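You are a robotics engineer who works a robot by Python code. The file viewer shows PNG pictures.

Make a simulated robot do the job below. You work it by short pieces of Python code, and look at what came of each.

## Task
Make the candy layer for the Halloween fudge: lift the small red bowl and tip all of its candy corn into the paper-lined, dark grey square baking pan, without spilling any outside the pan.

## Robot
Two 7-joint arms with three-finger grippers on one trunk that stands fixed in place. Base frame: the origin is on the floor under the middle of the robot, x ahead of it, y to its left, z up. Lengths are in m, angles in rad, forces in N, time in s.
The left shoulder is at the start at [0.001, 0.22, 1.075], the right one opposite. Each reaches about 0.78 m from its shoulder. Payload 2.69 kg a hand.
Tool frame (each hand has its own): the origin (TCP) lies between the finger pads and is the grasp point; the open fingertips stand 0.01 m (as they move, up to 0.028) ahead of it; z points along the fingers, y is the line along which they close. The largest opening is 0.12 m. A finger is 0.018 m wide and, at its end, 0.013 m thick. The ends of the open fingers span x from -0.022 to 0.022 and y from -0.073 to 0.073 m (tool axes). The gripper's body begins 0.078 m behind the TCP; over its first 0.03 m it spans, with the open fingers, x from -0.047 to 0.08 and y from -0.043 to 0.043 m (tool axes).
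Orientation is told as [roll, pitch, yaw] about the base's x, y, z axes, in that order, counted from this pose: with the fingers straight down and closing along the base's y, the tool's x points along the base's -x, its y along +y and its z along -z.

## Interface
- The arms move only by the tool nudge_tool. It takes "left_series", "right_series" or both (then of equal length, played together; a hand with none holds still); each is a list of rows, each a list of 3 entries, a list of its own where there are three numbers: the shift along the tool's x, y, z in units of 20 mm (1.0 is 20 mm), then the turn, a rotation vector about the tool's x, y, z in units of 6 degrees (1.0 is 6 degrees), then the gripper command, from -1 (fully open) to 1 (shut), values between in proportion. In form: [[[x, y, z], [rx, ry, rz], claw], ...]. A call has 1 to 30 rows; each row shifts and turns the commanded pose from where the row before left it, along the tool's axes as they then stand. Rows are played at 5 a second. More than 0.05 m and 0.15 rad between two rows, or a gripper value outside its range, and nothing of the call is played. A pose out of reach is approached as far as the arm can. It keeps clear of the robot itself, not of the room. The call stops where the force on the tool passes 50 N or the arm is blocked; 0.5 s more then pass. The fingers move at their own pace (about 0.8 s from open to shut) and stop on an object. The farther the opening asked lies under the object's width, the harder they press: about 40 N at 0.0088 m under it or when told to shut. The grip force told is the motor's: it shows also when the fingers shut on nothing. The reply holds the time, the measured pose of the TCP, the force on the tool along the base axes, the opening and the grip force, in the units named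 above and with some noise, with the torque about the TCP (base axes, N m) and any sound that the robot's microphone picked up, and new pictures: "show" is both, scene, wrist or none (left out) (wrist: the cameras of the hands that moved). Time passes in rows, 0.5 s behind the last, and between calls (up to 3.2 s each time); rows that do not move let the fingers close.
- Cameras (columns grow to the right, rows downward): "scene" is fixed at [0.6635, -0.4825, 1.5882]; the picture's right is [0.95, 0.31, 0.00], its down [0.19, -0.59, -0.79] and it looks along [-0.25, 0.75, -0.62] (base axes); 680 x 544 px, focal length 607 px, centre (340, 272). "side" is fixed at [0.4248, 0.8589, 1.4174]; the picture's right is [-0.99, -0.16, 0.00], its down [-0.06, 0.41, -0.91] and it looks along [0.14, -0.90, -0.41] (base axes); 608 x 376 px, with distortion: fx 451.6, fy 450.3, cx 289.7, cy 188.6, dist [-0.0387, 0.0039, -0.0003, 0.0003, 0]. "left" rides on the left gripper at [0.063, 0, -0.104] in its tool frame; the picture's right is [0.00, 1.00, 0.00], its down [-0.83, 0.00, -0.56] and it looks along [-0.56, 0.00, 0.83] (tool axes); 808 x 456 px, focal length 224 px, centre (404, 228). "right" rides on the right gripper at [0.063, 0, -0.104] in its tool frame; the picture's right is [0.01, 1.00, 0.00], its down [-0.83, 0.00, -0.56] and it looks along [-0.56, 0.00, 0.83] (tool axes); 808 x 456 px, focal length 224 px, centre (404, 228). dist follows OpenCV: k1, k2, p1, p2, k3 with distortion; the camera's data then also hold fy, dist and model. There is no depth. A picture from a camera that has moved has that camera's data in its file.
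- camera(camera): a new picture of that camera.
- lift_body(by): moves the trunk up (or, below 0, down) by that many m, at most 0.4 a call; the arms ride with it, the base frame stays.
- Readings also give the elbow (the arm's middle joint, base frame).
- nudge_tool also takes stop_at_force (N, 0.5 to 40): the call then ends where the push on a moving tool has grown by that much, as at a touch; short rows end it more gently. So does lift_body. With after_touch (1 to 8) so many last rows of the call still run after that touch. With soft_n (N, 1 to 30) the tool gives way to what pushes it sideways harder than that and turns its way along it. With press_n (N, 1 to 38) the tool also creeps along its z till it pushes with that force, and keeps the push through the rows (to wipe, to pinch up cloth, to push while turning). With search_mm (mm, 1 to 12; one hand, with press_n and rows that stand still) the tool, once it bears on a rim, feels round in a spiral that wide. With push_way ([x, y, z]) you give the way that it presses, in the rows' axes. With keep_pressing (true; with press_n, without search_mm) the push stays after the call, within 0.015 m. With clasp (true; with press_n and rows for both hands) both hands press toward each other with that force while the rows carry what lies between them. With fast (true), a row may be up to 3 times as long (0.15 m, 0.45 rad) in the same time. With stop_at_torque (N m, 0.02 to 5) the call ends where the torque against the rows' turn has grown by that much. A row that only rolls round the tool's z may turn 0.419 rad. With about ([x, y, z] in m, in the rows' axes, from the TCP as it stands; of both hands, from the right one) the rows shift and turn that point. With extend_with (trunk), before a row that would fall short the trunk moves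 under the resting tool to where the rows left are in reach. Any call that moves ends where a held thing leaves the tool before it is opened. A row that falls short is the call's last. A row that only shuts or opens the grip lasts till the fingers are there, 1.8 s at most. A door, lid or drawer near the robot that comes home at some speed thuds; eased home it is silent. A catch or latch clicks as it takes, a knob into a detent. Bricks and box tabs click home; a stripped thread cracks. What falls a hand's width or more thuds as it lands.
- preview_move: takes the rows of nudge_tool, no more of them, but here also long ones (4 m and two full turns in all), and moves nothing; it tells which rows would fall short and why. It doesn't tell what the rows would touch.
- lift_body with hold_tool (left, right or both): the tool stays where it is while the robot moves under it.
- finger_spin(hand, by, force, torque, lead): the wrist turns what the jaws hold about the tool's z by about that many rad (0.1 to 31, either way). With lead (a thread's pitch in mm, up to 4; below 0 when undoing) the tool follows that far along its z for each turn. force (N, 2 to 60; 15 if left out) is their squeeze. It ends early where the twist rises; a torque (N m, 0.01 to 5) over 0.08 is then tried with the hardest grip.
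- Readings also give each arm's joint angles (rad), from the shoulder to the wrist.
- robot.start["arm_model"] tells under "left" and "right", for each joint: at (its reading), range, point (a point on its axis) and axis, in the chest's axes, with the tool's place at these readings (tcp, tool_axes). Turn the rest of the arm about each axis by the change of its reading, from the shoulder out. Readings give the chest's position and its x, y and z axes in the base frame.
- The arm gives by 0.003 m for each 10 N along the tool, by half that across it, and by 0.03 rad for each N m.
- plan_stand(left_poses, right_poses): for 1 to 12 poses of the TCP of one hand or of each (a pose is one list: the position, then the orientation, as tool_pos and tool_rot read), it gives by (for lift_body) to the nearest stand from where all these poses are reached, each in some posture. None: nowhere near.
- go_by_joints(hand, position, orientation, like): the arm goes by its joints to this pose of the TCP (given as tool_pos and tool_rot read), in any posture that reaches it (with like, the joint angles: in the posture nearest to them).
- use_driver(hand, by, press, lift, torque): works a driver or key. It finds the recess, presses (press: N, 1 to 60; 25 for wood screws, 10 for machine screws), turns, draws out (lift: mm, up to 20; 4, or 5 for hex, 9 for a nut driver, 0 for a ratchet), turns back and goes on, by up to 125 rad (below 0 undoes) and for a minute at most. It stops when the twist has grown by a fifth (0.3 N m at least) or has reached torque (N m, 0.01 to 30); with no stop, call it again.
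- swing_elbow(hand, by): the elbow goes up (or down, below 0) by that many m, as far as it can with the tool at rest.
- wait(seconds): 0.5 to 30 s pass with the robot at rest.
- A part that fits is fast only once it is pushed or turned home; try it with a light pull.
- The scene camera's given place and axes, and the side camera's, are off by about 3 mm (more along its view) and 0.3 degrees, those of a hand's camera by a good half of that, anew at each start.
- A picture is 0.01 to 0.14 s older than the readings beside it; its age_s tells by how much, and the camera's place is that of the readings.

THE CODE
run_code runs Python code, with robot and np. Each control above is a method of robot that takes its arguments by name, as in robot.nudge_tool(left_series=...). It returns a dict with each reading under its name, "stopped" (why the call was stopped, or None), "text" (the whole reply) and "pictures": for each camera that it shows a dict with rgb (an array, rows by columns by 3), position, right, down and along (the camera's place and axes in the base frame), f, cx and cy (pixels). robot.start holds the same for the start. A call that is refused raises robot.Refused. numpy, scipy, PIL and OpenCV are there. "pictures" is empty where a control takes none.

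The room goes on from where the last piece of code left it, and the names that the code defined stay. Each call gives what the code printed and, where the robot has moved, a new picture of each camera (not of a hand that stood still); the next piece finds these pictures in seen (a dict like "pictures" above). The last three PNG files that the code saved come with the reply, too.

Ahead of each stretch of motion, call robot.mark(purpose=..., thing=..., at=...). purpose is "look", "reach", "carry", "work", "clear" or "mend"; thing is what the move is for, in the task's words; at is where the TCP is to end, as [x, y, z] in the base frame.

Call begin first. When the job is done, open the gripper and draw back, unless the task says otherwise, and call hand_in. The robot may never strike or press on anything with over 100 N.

Request:
begin()

```text
The code runs in /workdir/runs/start0.
t: 0.0
left_tool_pos: [0.2837, 0.1952, 1.2115]
left_tool_rot: [0.0, -0.001, 0.0]
left_wrist_force: [0.1, 0.3, -0.2]
left_wrist_torque: [-0.01, 0.03, 0.03]
left_grip_width: 0.1197
left_finger_force: 0.1
left_joint angles: [2.836, 0.607, 1.192, 1.464, -0.686, -1.988, 0.871]
left_elbow: [0.1144, 0.3634, 1.3014]
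right_tool_pos: [0.2779, -0.0383, 1.2118]
right_tool_rot: [0.003, 0.0, -0.001]
right_wrist_force: [-0.1, 0.7, 0.1]
right_wrist_torque: [-0.02, 0.03, 0.04]
right_grip_width: 0.1197
right_finger_force: 0.1
right_joint angles: [2.752, 0.197, 1.325, 1.255, -0.576, -1.885, 1.091]
right_elbow: [0.1494, -0.2517, 1.3235]
trunk travel left (down, up): [-0.438, 0.0]
chest position: [-0.0179, -0.0001, 1.0785]
chest axes: [[0.9924, -0.0002, -0.1234], [0.0002, 1.0, 0.0], [0.1234, 0.0, 0.9924]]
at 0 s; pictures: scene, right, left, side
```

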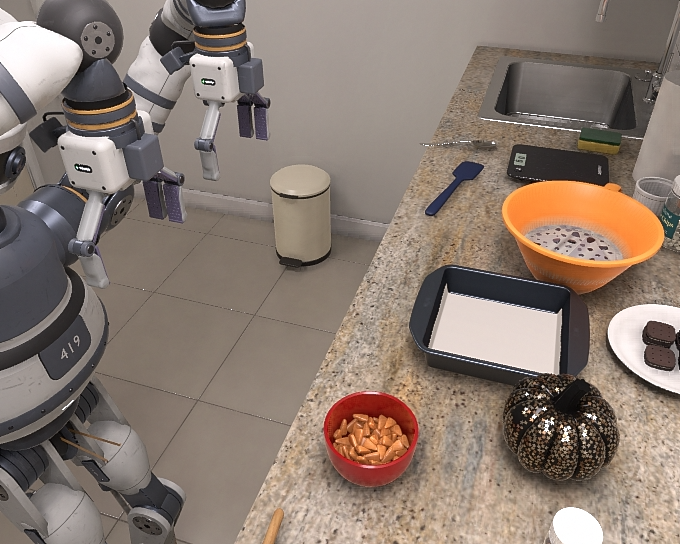

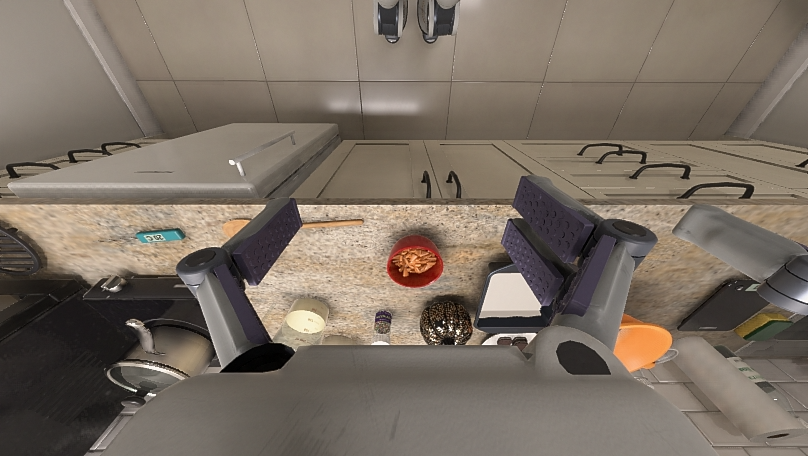

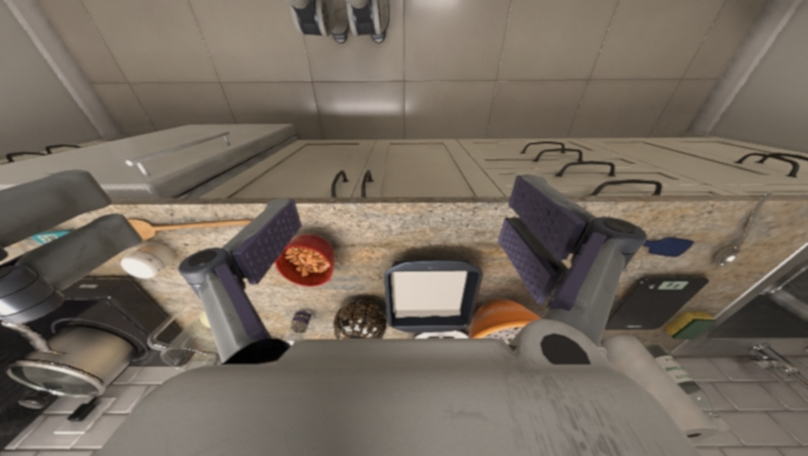

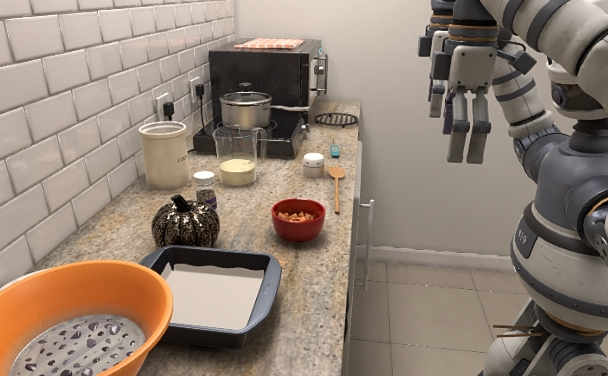

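```python
from PIL import Image
import json
S=robot.start
print(S.keys())
for k,p in S['pictures'].items():
    print(k,{a:(b if a!='rgb' else b.shape) for a,b in p.items()})
print(S['arm_model'])
def crop(p,box,s,name):
    im=Image.fromarray(p['rgb'].astype(np.uint8)).crop(box)
    im=im.resize((im.width*s,im.height*s),Image.BICUBIC); im.save(name)
P=S['pictures']
crop(P['scene'],(300,370,440,500),7,'a.png')
crop(P['scene'],(390,240,630,490),4,'b.png')
crop(P['side'],(120,170,360,360),4,'c.png')
```

```text
dict_keys(['stopped', 'text', 't', 'left_tool_pos', 'left_tool_rot', 'left_wrist_force', 'left_wrist_torque', 'left_grip_width', 'left_finger_force', 'left_joint angles', 'left_elbow', 'right_tool_pos', 'right_tool_rot', 'right_wrist_force', 'right_wrist_torque', 'right_grip_width', 'right_finger_force', 'right_joint angles', 'right_elbow', 'trunk travel left (down, up)', 'chest position', 'chest axes', 'pictures', 'arm_model'])
scene {'position': array([ 0.6635, -0.4825,  1.5882]), 'right': array([0.9495, 0.3139, 0.    ]), 'down': array([ 0.1938, -0.5863, -0.7866]), 'along': array([-0.2469,  0.7468, -0.6175]), 'f': 607.1, 'cx': 340.0, 'cy': 272.0, 'age_s': 0.089, 'rgb': (544, 680, 3)}
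right {'position': array([ 0.2159, -0.0406,  1.3155]), 'right': array([-0.0045,  1.    ,  0.0028]), 'down': array([0.8311, 0.0022, 0.5561]), 'along': array([ 0.5561,  0.0049, -0.8311]), 'f': 224.1, 'cx': 404.0, 'cy': 228.0, 'age_s': 0.04, 'rgb': (456, 808, 3)}
left {'position': array([0.2195, 0.1955, 1.3151]), 'right': array([ 4.1e-03,  1.0e+00, -9.0e-04]), 'down': array([ 0.8312, -0.0029,  0.5559]), 'along': array([ 0.5558, -0.003 , -0.8312]), 'f': 224.1, 'cx': 404.0, 'cy': 228.0, 'age_s': 0.035, 'rgb': (456, 808, 3)}
side {'position': array([0.4248, 0.8589, 1.4174]), 'right': array([-0.9875, -0.1576,  0.    ]), 'down': array([-0.0648,  0.4059, -0.9116]), 'along': array([ 0.1437, -0.9002, -0.411 ]), 'f': 451.6, 'cx': 289.7, 'cy': 188.6, 'fy': 450.3, 'dist': array([-0.0387,  0.0039, -0.0003,  0.0003,  0.    ]), 'model': 'radial', 'age_s': 0.065, 'rgb': (376, 608, 3)}
{'left': {'at': [2.83651, 0.60737, 1.19276, 1.46468, -0.68504, -1.98845, 0.87022], 'range': [[-1.15192, 2.96706], [-0.40143, 2.56563], [-2.56563, 2.56563], [0.03491, 2.51327], [-2.86234, 2.86234], [-2.00713, 2.00713], [-3.00197, 3.00197]], 'point': [[0.02, 0.1542, 0.0], [0.02, 0.2202, 0.0], [0.0416, 0.2701, 0.0684], [0.1063, 0.3648, 0.2392], [0.1577, 0.3231, 0.301], [0.2555, 0.1955, 0.388], [0.2623, 0.1954, 0.3334]], 'axis': [[0.0, -1.0, 0.0], [-0.9538, 0.0, 0.3004], [-0.2467, -0.5708, -0.7832], [0.8232, 0.3031, -0.4802], [-0.5347, 0.6984, -0.4758], [-0.7584, -0.6449, -0.0944], [-0.1239, 0.0004, 0.9923]], 'slides': [False, False, False, False, False, False, False], 'tcp': [0.2828, 0.1954, 0.1693], 'tool_axes': [[-0.9923, -0.0004, -0.1239], [-0.0003, 1.0, -0.0005], [0.1239, -0.0004, -0.9923]]}, 'right': {'at': [2.75238, 0.19792, 1.32488, 1.25402, -0.57613, -1.88513, 1.08996], 'range': [[-1.15192, 2.96706], [-0.40143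, 2.56563], [-2.56563, 2.56563], [0.03491, 2.51327], [-2.86234, 2.86234], [-2.00713, 2.00713], [-3.00197, 3.00197]], 'point': [[0.02, -0.1542, 0.0], [0.02, -0.2202, 0.0], [0.0525, -0.2374, 0.0792], [0.1368, -0.2506, 0.2665], [0.1785, -0.1918, 0.3214], [0.2514, -0.0378, 0.3876], [0.2582, -0.0378, 0.3331]], 'axis': [[0.0, -1.0, 0.0], [0.9252, 0.0, -0.3795], [0.3721, -0.1967, 0.9071], [-0.8792, 0.2387, 0.4124], [0.3988, 0.8424, 0.3625], [0.8794, -0.4634, 0.1096], [0.1242, 0.0011, -0.9923]], 'slides': [False, False, False, False, False, False, False], 'tcp': [0.2787, -0.0376, 0.1689], 'tool_axes': [[-0.9923, 0.001, -0.1242], [0.0009, 1.0, 0.0012], [0.1242, 0.0011, -0.9923]]}}
at 0 s; pictures: a.png, b.png, c.png
```

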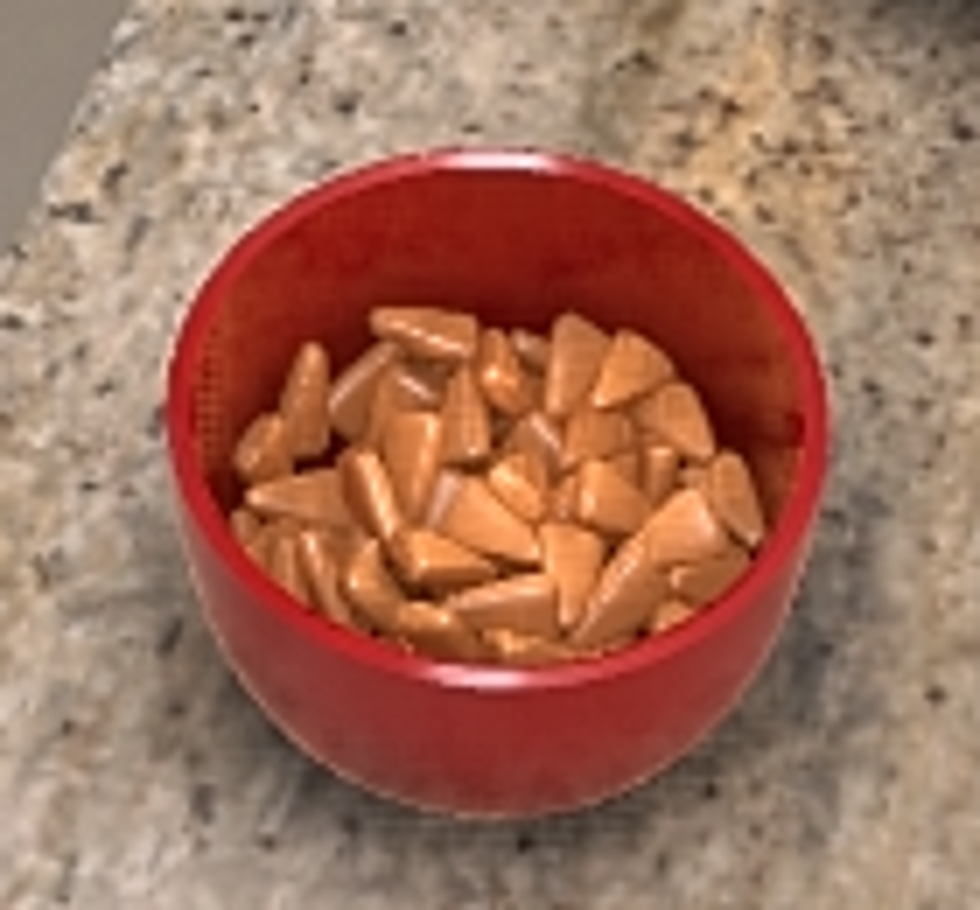

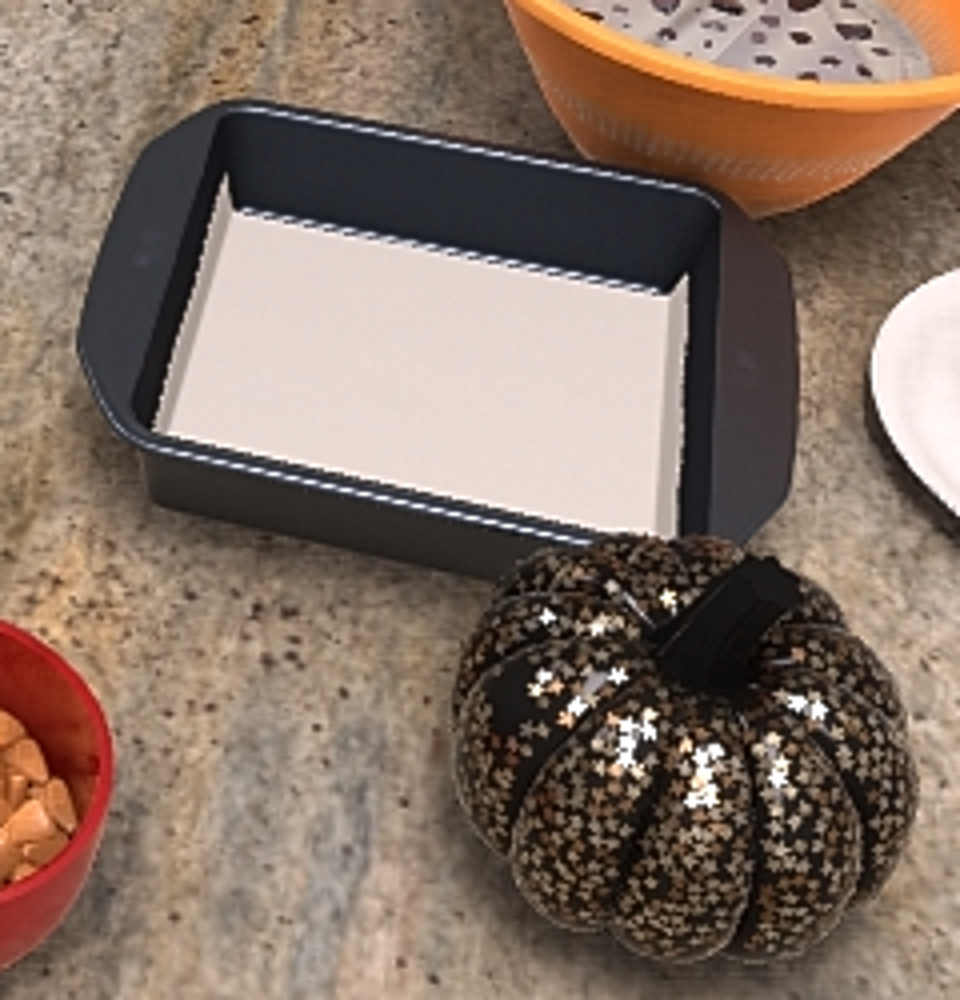

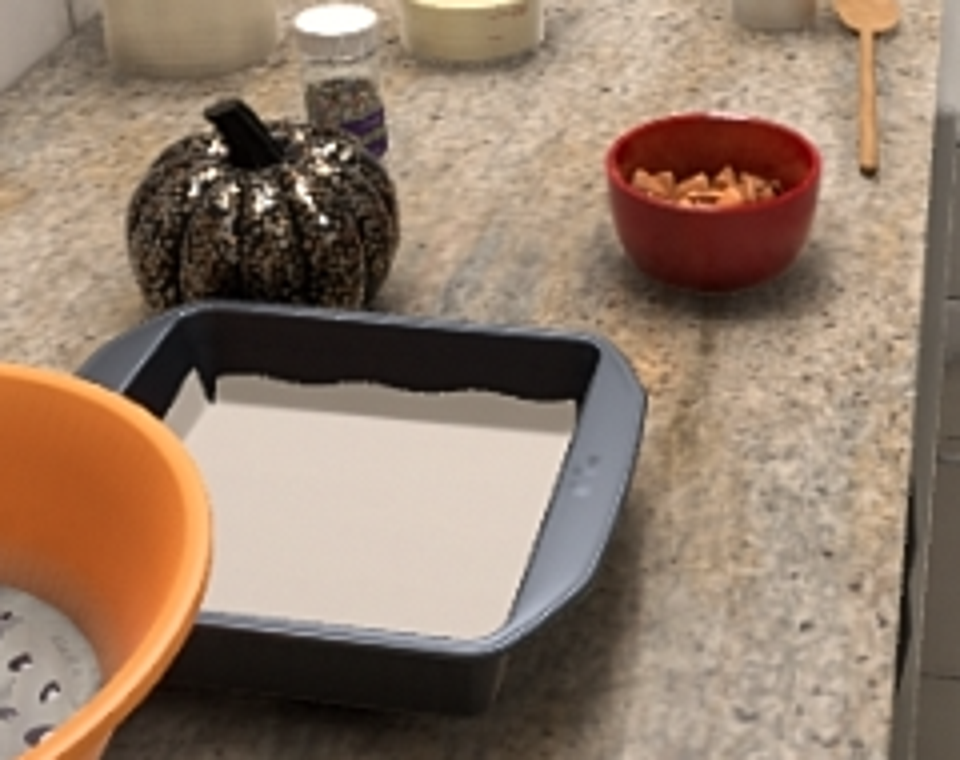

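```python
import cv2
from scipy.optimize import least_squares
from scipy.spatial.transform import Rotation as Rot
def ray(p,u,v):
    x=(u-p['cx'])/p['f']; y=(v-p['cy'])/p.get('fy',p['f'])
    if 'dist' in p:
        K=np.array([[p['f'],0,p['cx']],[0,p['fy'],p['cy']],[0,0,1.]])
        x,y=cv2.undistortPoints(np.array([[[u,v]]],float),K,np.array(p['dist']))[0,0]
    d=x*p['right']+y*p['down']+p['along']; return d/np.linalg.norm(d)
def proj(p,X):
    X=np.atleast_2d(X)-p['position']
    z=X@p['along']; x=X@p['right']/z; y=X@p['down']/z
    if 'dist' in p:
        k1,k2,p1,p2,k3=p['dist']; r2=x*x+y*y; g=1+k1*r2+k2*r2*r2
        x,y=x*g+2*p1*x*y+p2*(r2+2*x*x), y*g+p1*(r2+2*y*y)+2*p2*x*y
    return np.c_[p['cx']+p['f']*x,p['cy']+p.get('fy',p['f'])*y]
def tri(obs):
    A=np.zeros((3,3));b=np.zeros(3)
    for p,u,v in obs:
        d=ray(p,u,v);M=np.eye(3)-np.outer(d,d);A+=M;b+=M@p['position']
    X=np.linalg.solve(A,b)
    return X,[np.round(proj(p,X)[0]-[u,v],1) for p,u,v in obs]
def onz(p,u,v,z):
    d=ray(p,u,v);return p['position']+d*(z-p['position'][2])/d[2]
sc,sd=P['scene'],P['side']
A=lambda u,v:(sc,300+u/7,370+v/7)
B=lambda u,v:(sc,390+u/4,240+v/4)
C=lambda u,v:(sd,120+u/4,170+v/4)
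rim=[A(166,400),A(200,300),A(300,200),A(400,158),A(500,147),A(620,165),A(720,218),A(800,320),A(830,420),A(800,540),A(700,642),A(600,683),A(500,692),A(400,680),A(300,632),A(200,525),
 C(605,165),C(650,123),C(710,112),C(780,125),C(823,165),C(790,203),C(715,216),C(640,202)]
def res(x):
    return [np.linalg.norm(onz(p,u,v,x[2])[:2]-x[:2])-x[3] for p,u,v in rim]
r=least_squares(res,[.5,0,.95,.06]);print('bowl rim',r.x,np.round(r.fun,4))
print('pan corners')
print(tri([B(222,112),C(505,645)]))
print(tri([B(140,437),C(600,340)]))
print(tri([B(770,570),C(225,105)]),'stem')
crop(P['right'],(370,215,560,355),6,'a.png')
crop(P['left'],(265,215,545,355),4,'b.png')
crop(P['side'],(260,190,340,250),12,'c.png')
```

```text
bowl rim [ 0.54891914 -0.01718409  0.96580435  0.05992607] [-0.0022 -0.0033 -0.0029 -0.0018 -0.0008  0.001   0.0014  0.0004  0.0009
  0.0006  0.0004  0.0002 -0.0004 -0.0002 -0.0013 -0.0024 -0.0039 -0.0015
  0.0037  0.0028  0.0036  0.0043  0.0022 -0.001 ]
pan corners
(array([0.57371461, 0.35546255, 0.95017866]), [array([-1.9,  0. ]), array([-2.2, -0.2])])
(array([0.58010474, 0.15021176, 0.9531936 ]), [array([-3.1, -0.2]), array([-2.4, -0.1])])
(array([0.78454774, 0.07927483, 1.02851728]), [array([-2. ,  0.4]), array([-1.1, -0.4])]) stem
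at 0 s; pictures: a.png, b.png, c.png
```

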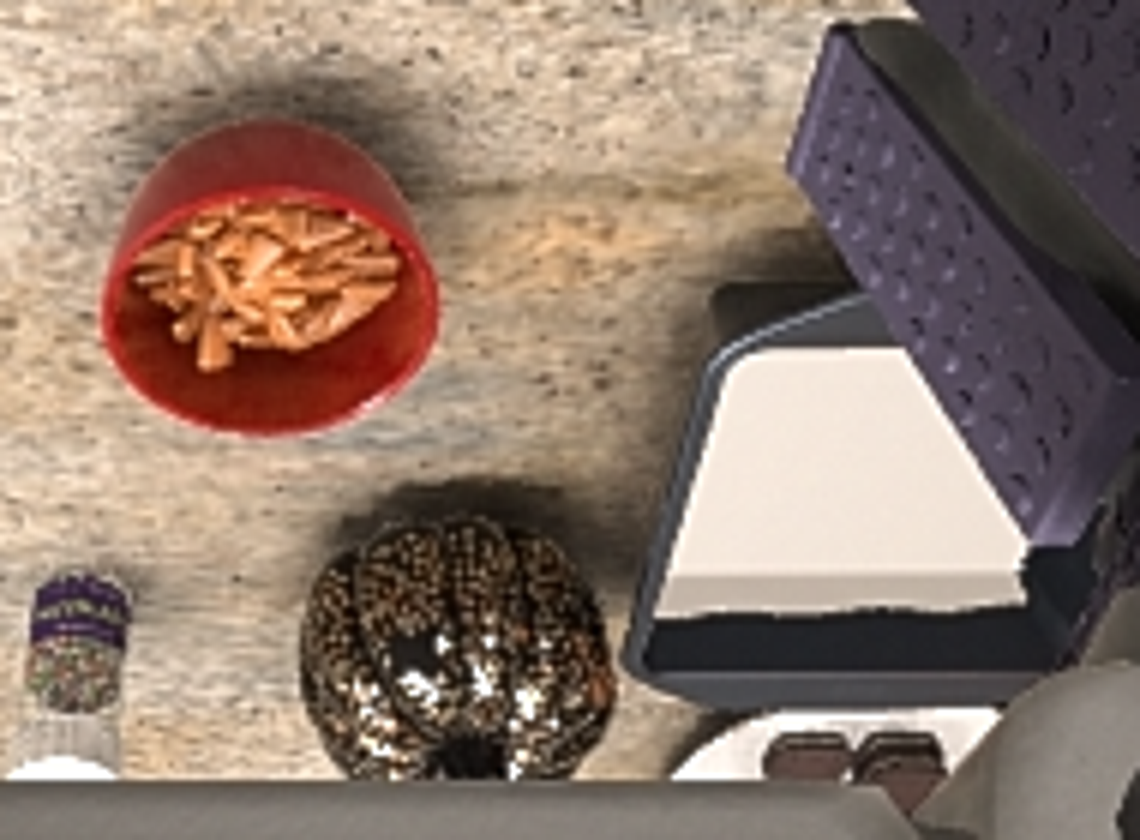

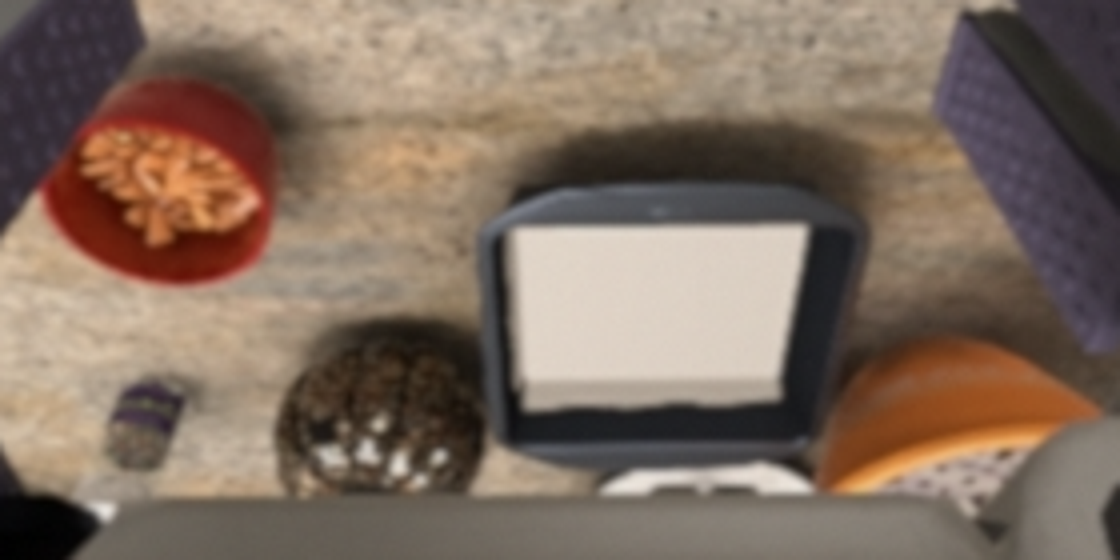

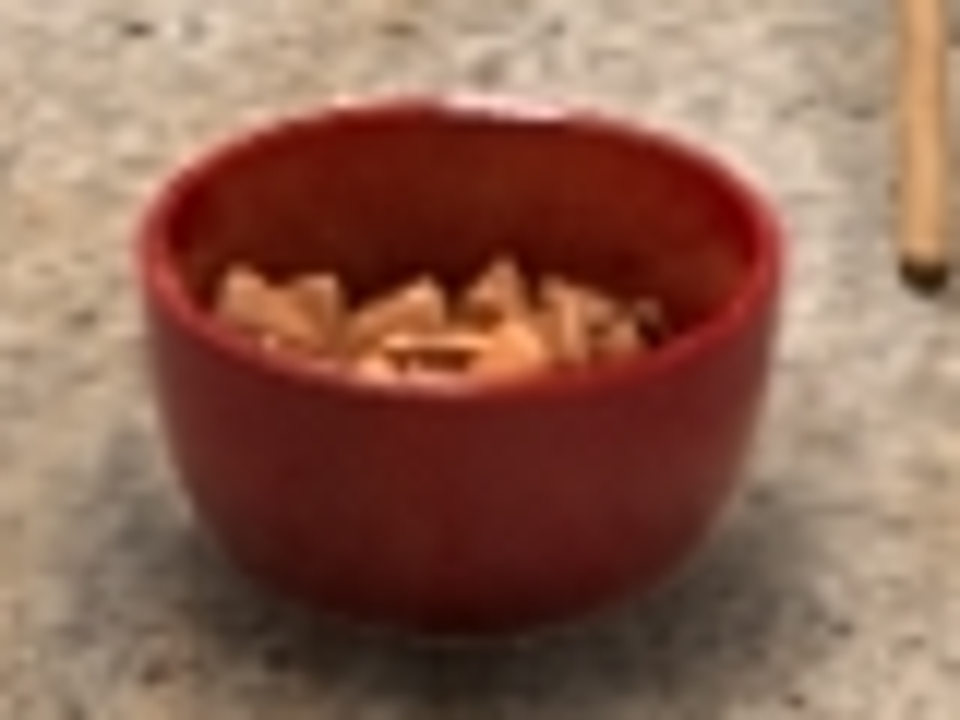

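```python
rt,lf=P['right'],P['left']
D=lambda u,v:('right',370+u/6,215+v/6)
E=lambda u,v:('left',265+u/4,215+v/4)
F=lambda u,v:('side',260+u/12,190+v/12)
A=lambda u,v:('scene',300+u/7,370+v/7)
B=lambda u,v:('scene',390+u/4,240+v/4)
C=lambda u,v:('side',120+u/4,170+v/4)
rim=[A(166,400),A(200,300),A(300,200),A(400,158),A(500,147),A(620,165),A(720,218),A(800,320),A(830,420),A(800,540),A(700,642),A(600,683),A(500,692),A(400,680),A(300,632),A(200,525),
 F(135,255),F(200,160),F(320,108),F(450,92),F(600,110),F(720,162),F(790,250),F(720,335),F(600,382),F(450,398),F(300,380),F(190,330),
 D(101,315),D(135,240),D(200,198),D(270,185),D(350,200),D(410,245),D(440,310),D(400,385),D(330,425),D(265,437),D(190,423),D(130,380),
 E(42,190),E(90,255),E(180,285),E(245,266),E(274,210),E(240,160),E(180,125),E(120,117)]
pts={'pan_nl':[B(226,114),C(500,640),E(852,230)],
     'pan_nr':[B(140,430),C(597,345),E(497,232),D(728,358)],
     'pan_fr':[C(188,316),E(503,440),D(645,665)],
     'pan_fl':[B(717,205),E(810,437)],
     'stem':[B(770,570),C(225,105)],
     'floor_fl':[B(668,295),E(783,380),D(1020,574)],
     'floor_fr':[C(215,402),E(525,382)],
     'spoon':[('scene',279,511),F(925,265),('right',364,222)]}
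names=list(P.keys())
def adj(p,e):
    q=dict(p);R=Rot.from_rotvec(e[3:]).as_matrix()
    q['position']=p['position']+e[:3]
    for k in('right','down','along'):q[k]=R@p[k]
    return q
th=np.linspace(0,2*np.pi,1440)
def res(x):
    cams={n:adj(P[n],x[6*i:6*i+6]) for i,n in enumerate(names)}
    out=[]
    for i,n in enumerate(names):
        s=1 if n in('scene','side') else .6
        out+=list(x[6*i:6*i+3]/(.003*s))+list(x[6*i+3:6*i+6]/(.004*s))
    b=x[24:28]
    for n,u,v in rim:
        X=onz(cams[n],u,v,b[2]);d=X[:2]-b[:2];rr=np.linalg.norm(d)
        Y=np.r_[b[:2]+d/rr*b[3],b[2]]
        out.append(np.sign(rr-b[3])*np.linalg.norm(proj(cams[n],Y)[0]-[u,v])/.8)
    for j,(k,o) in enumerate(pts.items()):
        for n,u,v in o: out+=list((proj(cams[n],x[28+3*j:31+3*j])[0]-[u,v])/1.2)
    return out
x0=np.r_[np.zeros(24),.549,-.017,.966,.06,np.concatenate([tri([(P[n],u,v) for n,u,v in o])[0] for o in pts.values()])]
r=least_squares(res,x0,x_scale=.003)
print(names,np.round(r.x[:24].reshape(4,6),4));print('rim',r.x[24:28],r.cost)
for j,k in enumerate(pts):print(k,np.round(r.x[28+3*j:31+3*j],4))
CE={n:r.x[6*i:6*i+6].copy() for i,n in enumerate(names)}
cams={n:adj(P[n],CE[n]) for n in names}
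bowl=r.x[24:28].copy()
# colander rim
col=[('scene',502,211),('scene',530,186),('scene',575,181),('scene',630,196),('scene',664,235),('scene',640,260),('scene',595,267),('scene',540,252),('side',173,302),('side',150,270),('side',100,259),('side',40,270),('side',0,289),('side',150,348)]
rc=least_squares(lambda x:[np.linalg.norm(onz(cams[n],u,v,x[2])[:2]-x[:2])-x[3] for n,u,v in col],[.77,.47,1.0,.12]);print('colander',rc.x,np.round(rc.fun,3))
# counter edge
for z in(.89,.9,.91):
    print(z,[np.round(onz(cams[n],u,v,z)[:2],3) for n,u,v in [('scene',236,540),('scene',385,235),('right',404,204),('left',404,202),('side',343,370),('side',355,180)]])
# bowl profile: max radius at each height that stays within the red silhouette
def redmask(p,s=6):
    im=cv2.resize(p['rgb'].astype(np.float32),None,fx=s,fy=s,interpolation=cv2.INTER_CUBIC)
    return (im[...,0]-im[...,1])/(im.sum(2)+30)>0.16
for n in('scene','side','right'):
    m=redmask(P[n]).astype(np.uint8);c=(proj(cams[n],np.r_[bowl[:2],bowl[2]-.01])[0]*6).astype(int)
    cs,_=cv2.findContours(m,cv2.RETR_EXTERNAL,cv2.CHAIN_APPROX_NONE)
    h=cv2.convexHull([k for k in cs if cv2.pointPolygonTest(k,(float(c[0]),float(c[1])),False)>=0][0])
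    o=[]
    for dz in np.arange(0,.071,.005):
        best=0
        for rr in np.arange(.005,.065,.0005):
            uv=proj(cams[n],np.c_[bowl[0]+rr*np.cos(th[::30]),bowl[1]+rr*np.sin(th[::30]),np.full(48,bowl[2]-dz)])*6
            if all(cv2.pointPolygonTest(h,(float(a),float(b)),False)>=0 for a,b in uv):best=rr
        o.append(round(best,4))
    print(n,o)
```

```text
['scene', 'right', 'left', 'side'] [[-0.001   0.0002  0.0013  0.0035  0.0005  0.0019]
 [-0.0007  0.0002 -0.0005 -0.0004  0.001  -0.0003]
 [ 0.0003 -0.0001 -0.0003 -0.0011  0.0006  0.0011]
 [ 0.0021 -0.0003  0.0007  0.0009 -0.0027  0.0003]]
rim [ 0.54858792 -0.014845    0.96866776  0.05929038] 11.496682692215796
pan_nl [0.5759 0.3574 0.9554]
pan_nr [0.5804 0.1587 0.9555]
pan_fr [0.7792 0.1609 0.9541]
pan_fl [0.7783 0.3659 0.951 ]
stem [0.7844 0.0835 1.0311]
floor_fl [0.7686 0.3532 0.9111]
floor_fr [0.7672 0.1716 0.9139]
spoon [ 0.4676 -0.1253  0.9127]
colander [0.77751028 0.4549353  1.03637702 0.13004719] [ 0.001 -0.004  0.001  0.001 -0.005 -0.005  0.003  0.003 -0.001 -0.005
 -0.     0.004  0.004  0.003]
0.89 [array([ 0.426, -0.165]), array([0.428, 0.514]), array([ 0.438, -0.038]), array([0.437, 0.194]), array([0.429, 0.349]), array([ 0.431, -0.387])]
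0.9 [array([ 0.43, -0.17]), array([0.431, 0.5  ]), array([ 0.432, -0.038]), array([0.432, 0.194]), array([0.429, 0.359]), array([ 0.431, -0.364])]
0.91 [array([ 0.433, -0.174]), array([0.435, 0.486]), array([ 0.427, -0.039]), array([0.427, 0.194]), array([0.428, 0.369]), array([ 0.431, -0.34 ])]
scene [np.float64(0.0585), np.float64(0.059), np.float64(0.058), np.float64(0.0575), np.float64(0.0565), np.float64(0.056), np.float64(0.055), np.float64(0.054), np.float64(0.053), np.float64(0.0515), np.float64(0.049), np.float64(0.0465), np.float64(0.043), np.float64(0.04), np.float64(0.037)]
side [np.float64(0.0555), np.float64(0.058), np.float64(0.0575), np.float64(0.0565), np.float64(0.056), np.float64(0.055), np.float64(0.054), np.float64(0.0525), np.float64(0.051), np.float64(0.0495), np.float64(0.048), np.float64(0.0455), np.float64(0.04), np.float64(0.0325), np.float64(0.0245)]
right [np.float64(0.0585), np.float64(0.059), np.float64(0.0585), np.float64(0.0575), np.float64(0.056), np.float64(0.055), np.float64(0.054), np.float64(0.053), np.float64(0.0515), np.float64(0.05), np.float64(0.048), np.float64(0.0455), np.float64(0.042), np.float64(0.039), np.float64(0.0355)]
at 0 s; pictures: none, as the robot has not moved
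```

```python
crop(P['scene'],(10,0,290,300),4,'a.png')
crop(P['side'],(400,0,560,180),6,'b.png')
crop(P['right'],(150,150,680,400),2,'c.png')
```

```text
at 0 s; pictures: a.png, b.png, c.png
```

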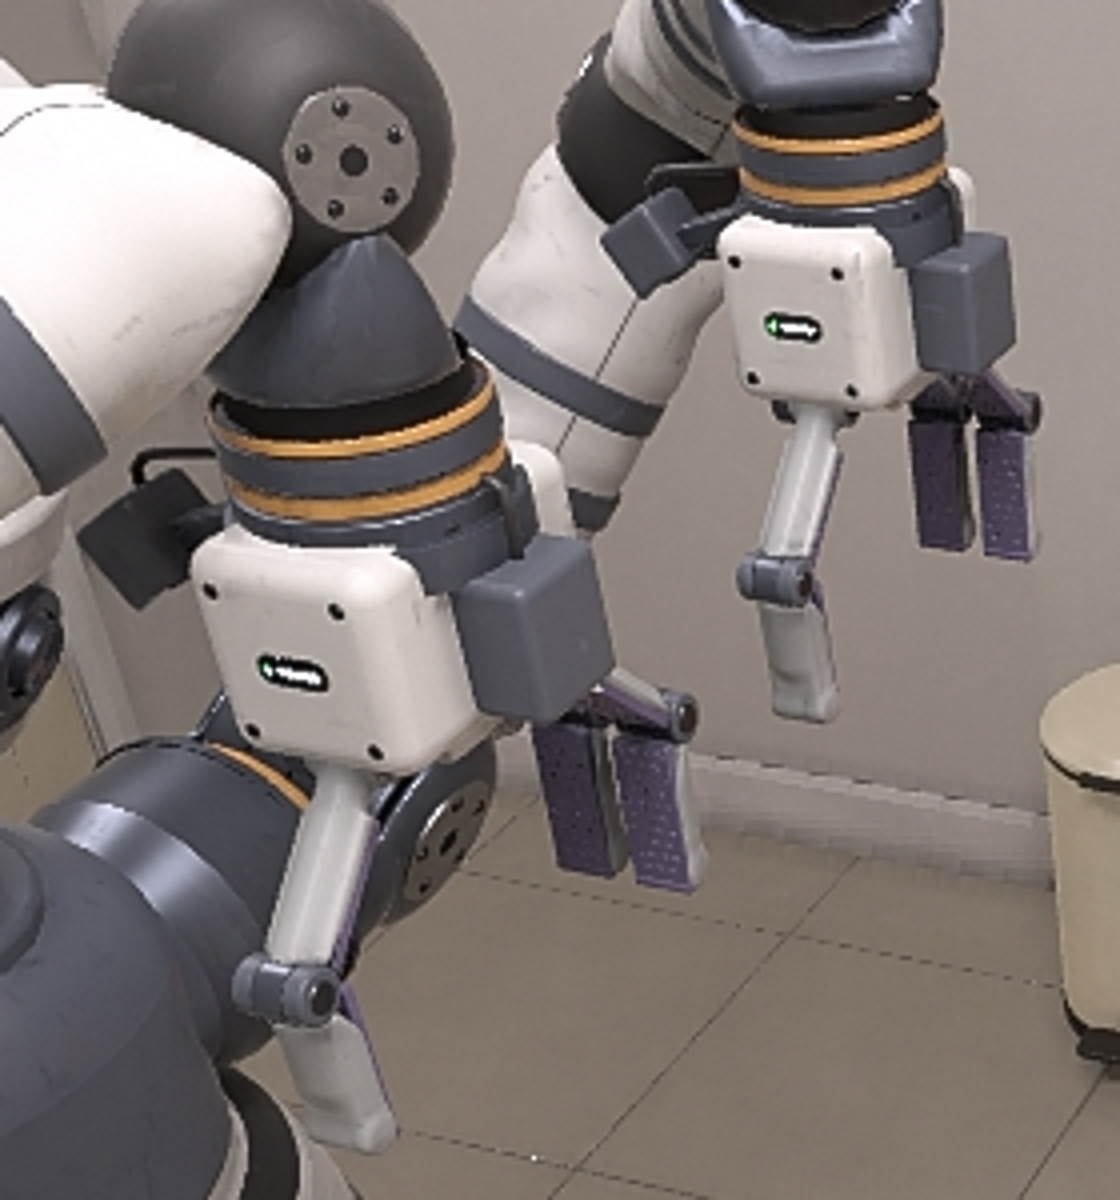

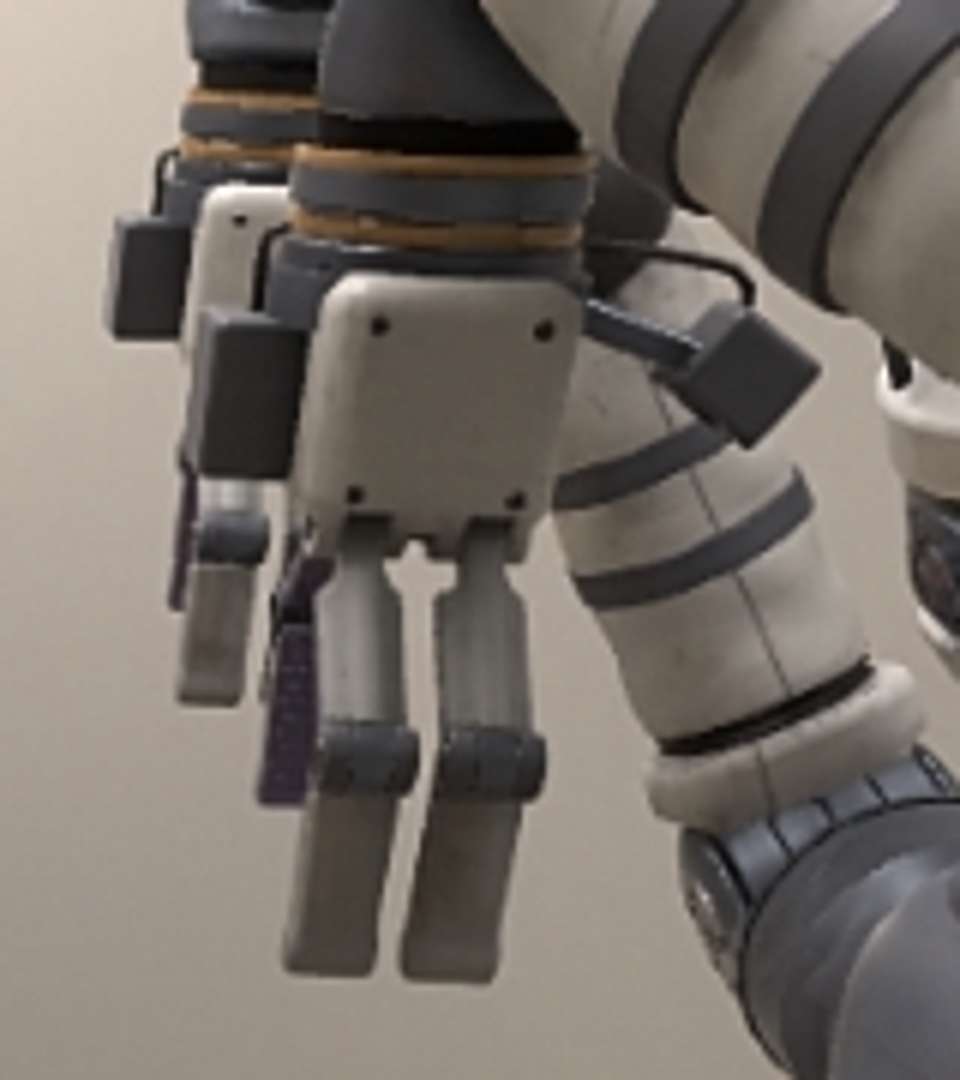

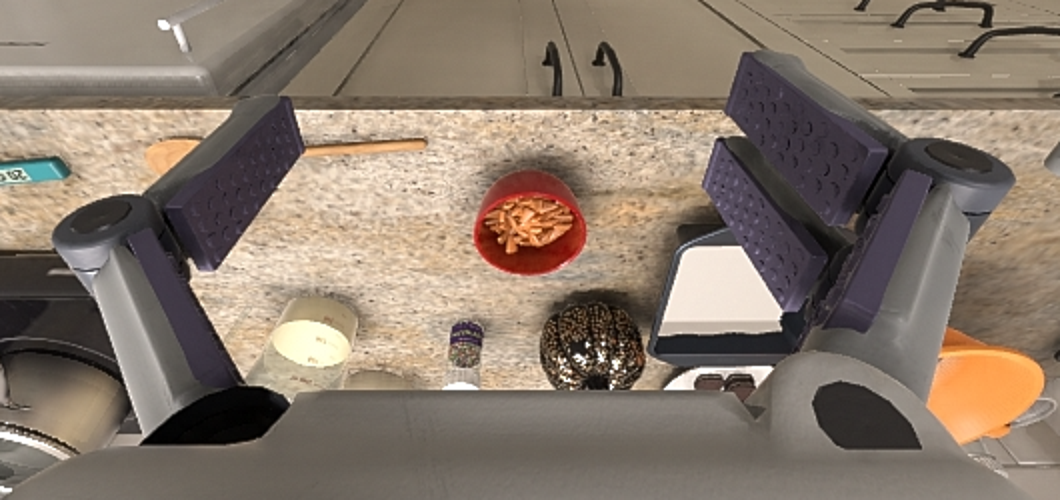

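```python
def wallhit(n,u,v,rr=.048):
    p=cams[n];d=ray(p,u,v);o=p['position'][:2]-bowl[:2]
    a=d[:2]@d[:2];b=2*o@d[:2];c=o@o-rr*rr;t=(-b+np.sqrt(max(b*b-4*a*c,0)))/(2*a)
    X=p['position']+t*d;return np.round(np.degrees(np.arctan2(*(X[:2]-bowl[:2])[::-1]))),np.round(X[2],4)
for o in[A(310,345),A(380,310),A(460,312),A(500,330),A(570,315),A(630,330),A(680,385),A(260,420),F(240,265),F(430,278),F(505,260),F(560,280)]:print(wallhit(*o))
M=S['arm_model']
cp=np.array(S['chest position']);cR=np.array(S['chest axes']).T
def fk(h,q,full=False):
    m=M[h];R=np.eye(3);t=np.zeros(3);ps=[];ax=[]
    for i in range(7):
        p=np.array(m['point'][i]);a=np.array(m['axis'][i]);a=a/np.linalg.norm(a)
        ps.append(cp+cR@(R@p+t));ax.append(cR@R@a)
        Ri=cv2.Rodrigues(a*(q[i]-m['at'][i]))[0]
        t=t+R@(p-Ri@p);R=R@Ri
    X=cp+cR@(R@np.array(m['tcp'])+t);RR=cR@R@np.array(m['tool_axes']).T
    return (X,RR,np.array(ps),np.array(ax)) if full else (X,RR)
print(fk('left',S['left_joint angles'],True))
R0=np.diag([-1.,1,-1])
def rpy2R(r):return Rot.from_euler('xyz',r).as_matrix()@R0
def R2rpy(R):return Rot.from_matrix(R@R0.T).as_euler('xyz')
def rv(v):return Rot.from_rotvec(v).as_matrix()
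def ik(h,X,R,q0,it=80):
    q=np.array(q0,float);lo,hi=np.array(M[h]['range']).T;mid=(lo+hi)/2;hw=(hi-lo)/2
    for k in range(it):
        x,r,ps,ax=fk(h,q,True)
        e=np.r_[X-x,.2*cv2.Rodrigues(R@r.T)[0].ravel()]
        J=np.r_[np.cross(ax,x-ps).T,.2*ax.T]
        Ji=J.T@np.linalg.inv(J@J.T+1e-4*np.eye(6))
        g=-((q-mid)/hw)**5*(.1 if k<it-15 else 0)
        dq=Ji@e+(np.eye(7)-np.linalg.pinv(J)@J)@g
        dq*=min(1,.2/(np.abs(dq).max()+1e-9));q=np.clip(q+dq,lo+.02,hi-.02)
    return q,np.linalg.norm(e)
d2r=np.pi/180;up=np.array([0,0,1.])
def grasp(psi,a,flare=9,d=.019,tip=.027,b=None):
    # psi: heading of the fingers; grip on the left side of the rim
    b=bowl if b is None else b
    f=np.array([np.cos(psi*d2r),np.sin(psi*d2r),0]);g=np.cross(up,f)
    u=np.cos(flare*d2r)*up+np.sin(flare*d2r)*g;n=np.cos(flare*d2r)*g-np.sin(flare*d2r)*up
    a=a*d2r;z=np.sin(a)*f-np.cos(a)*u;R=np.c_[np.cross(n,z),n,z]
    s0=(.009/np.cos(a)+(d-.002)*np.tan(a)-.009*np.cos(a))/2
    T=b[:3]+g*(b[3]-.003)+s0*f-d*u
    return T-tip*z,R
for psi in(-10,-25,-40,-60):
  for a in(25,35,45):
    X,R=grasp(psi,a);q,e=ik('left',X,R,S['left_joint angles'],150)
    print(psi,a,np.round(X,3),np.round(q,2),round(e,4),np.round(fk('left',q,True)[2][3],2))
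```

```text
(np.float64(152.0), np.float64(0.9415))
(np.float64(133.0), np.float64(0.9404))
(np.float64(114.0), np.float64(0.9347))
(np.float64(104.0), np.float64(0.9292))
(np.float64(88.0), np.float64(0.9372))
(np.float64(73.0), np.float64(0.9399))
(np.float64(58.0), np.float64(0.9343))
(np.float64(171.0), np.float64(0.9356))
(np.float64(-22.0), np.float64(0.9506))
(np.float64(-75.0), np.float64(0.9359))
(np.float64(-92.0), np.float64(0.9401))
(np.float64(-106.0), np.float64(0.9375))
(array([0.28411666, 0.1953468 , 1.21145679]), array([[-1.00004537e+00, -2.13587128e-03,  7.32119329e-04],
       [-2.17780300e-03,  9.99997890e-01, -1.20484504e-04],
       [-7.32069082e-04, -1.56355797e-04, -1.00004772e+00]]), array([[0.00197884, 0.154096  , 1.076032  ],
       [0.00199204, 0.220096  , 1.076032  ],
       [0.03191935, 0.26996513, 1.14124826],
       [0.11733653, 0.36459119, 1.3027421 ],
       [0.17603784, 0.32292377, 1.35768301],
       [0.28396248, 0.1953852 , 1.43186348],
       [0.28398554, 0.19530056, 1.37683929]]), array([[-2.00000000e-04, -1.00000000e+00,  0.00000000e+00],
       [-9.09281124e-01,  1.90731757e-04,  4.16284948e-01],
       [-3.42041822e-01, -5.70425098e-01, -7.46794346e-01],
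       [ 7.57031047e-01,  3.03575300e-01, -5.78632477e-01],
       [-5.90057681e-01,  6.98045973e-01, -4.05699767e-01],
       [-7.63650485e-01, -6.45669441e-01, -4.62513326e-04],
       [-7.32115427e-04,  1.20483862e-04,  1.00004239e+00]]))
-10 25 [0.552 0.043 0.974] [ 2.14  0.26  1.13  1.22 -1.23 -1.02  0.75] 0.0 [0.27 0.27 1.19]
-10 35 [0.551 0.042 0.972] [ 2.17  0.35  1.1   1.47 -1.51 -0.85  1.04] 0.0 [0.26 0.3  1.2 ]
-10 45 [0.551 0.042 0.969] [ 2.19  0.39  1.05  1.65 -1.89 -0.76  1.4 ] 0.0 [0.25 0.31 1.2 ]
-25 25 [0.567 0.04  0.974] [ 2.08  0.23  1.16  1.03 -1.06 -1.05  0.29] 0.0 [0.27 0.26 1.17]
-25 35 [0.566 0.04  0.972] [ 2.1   0.37  1.16  1.32 -1.29 -0.82  0.52] 0.0 [0.26 0.3  1.18]
-25 45 [0.566 0.039 0.969] [ 2.13  0.44  1.08  1.52 -1.59 -0.59  0.83] 0.0 [0.26 0.32 1.18]
-40 25 [0.58  0.033 0.974] [ 2.01  0.12  1.17  0.7  -0.86 -1.18 -0.19] 0.0 [0.28 0.23 1.15]
-40 35 [0.579 0.034 0.972] [ 2.02  0.32  1.22  1.07 -1.01 -0.9  -0.03] 0.0 [0.28 0.29 1.16]
-40 45 [0.579 0.033 0.969] [ 2.    0.44  1.21  1.3  -1.15 -0.64  0.1 ] 0.0 [0.27 0.32 1.15]
-60 25 [0.595 0.019 0.974] [ 1.87 -0.15  1.3   0.05 -0.84 -1.48 -0.78] 0.0202 [0.28 0.15 1.12]
-60 35 [0.594 0.02  0.972] [ 1.87 -0.05  1.12  0.2  -0.54 -1.34 -0.81] 0.0002 [0.29 0.18 1.11]
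-60 45 [0.594 0.02  0.969] [ 1.89  0.26  1.28  0.78 -0.67 -0.97 -0.69] 0.0 [0.29 0.27 1.12]
at 0 s; pictures: none, as the robot has not moved
```

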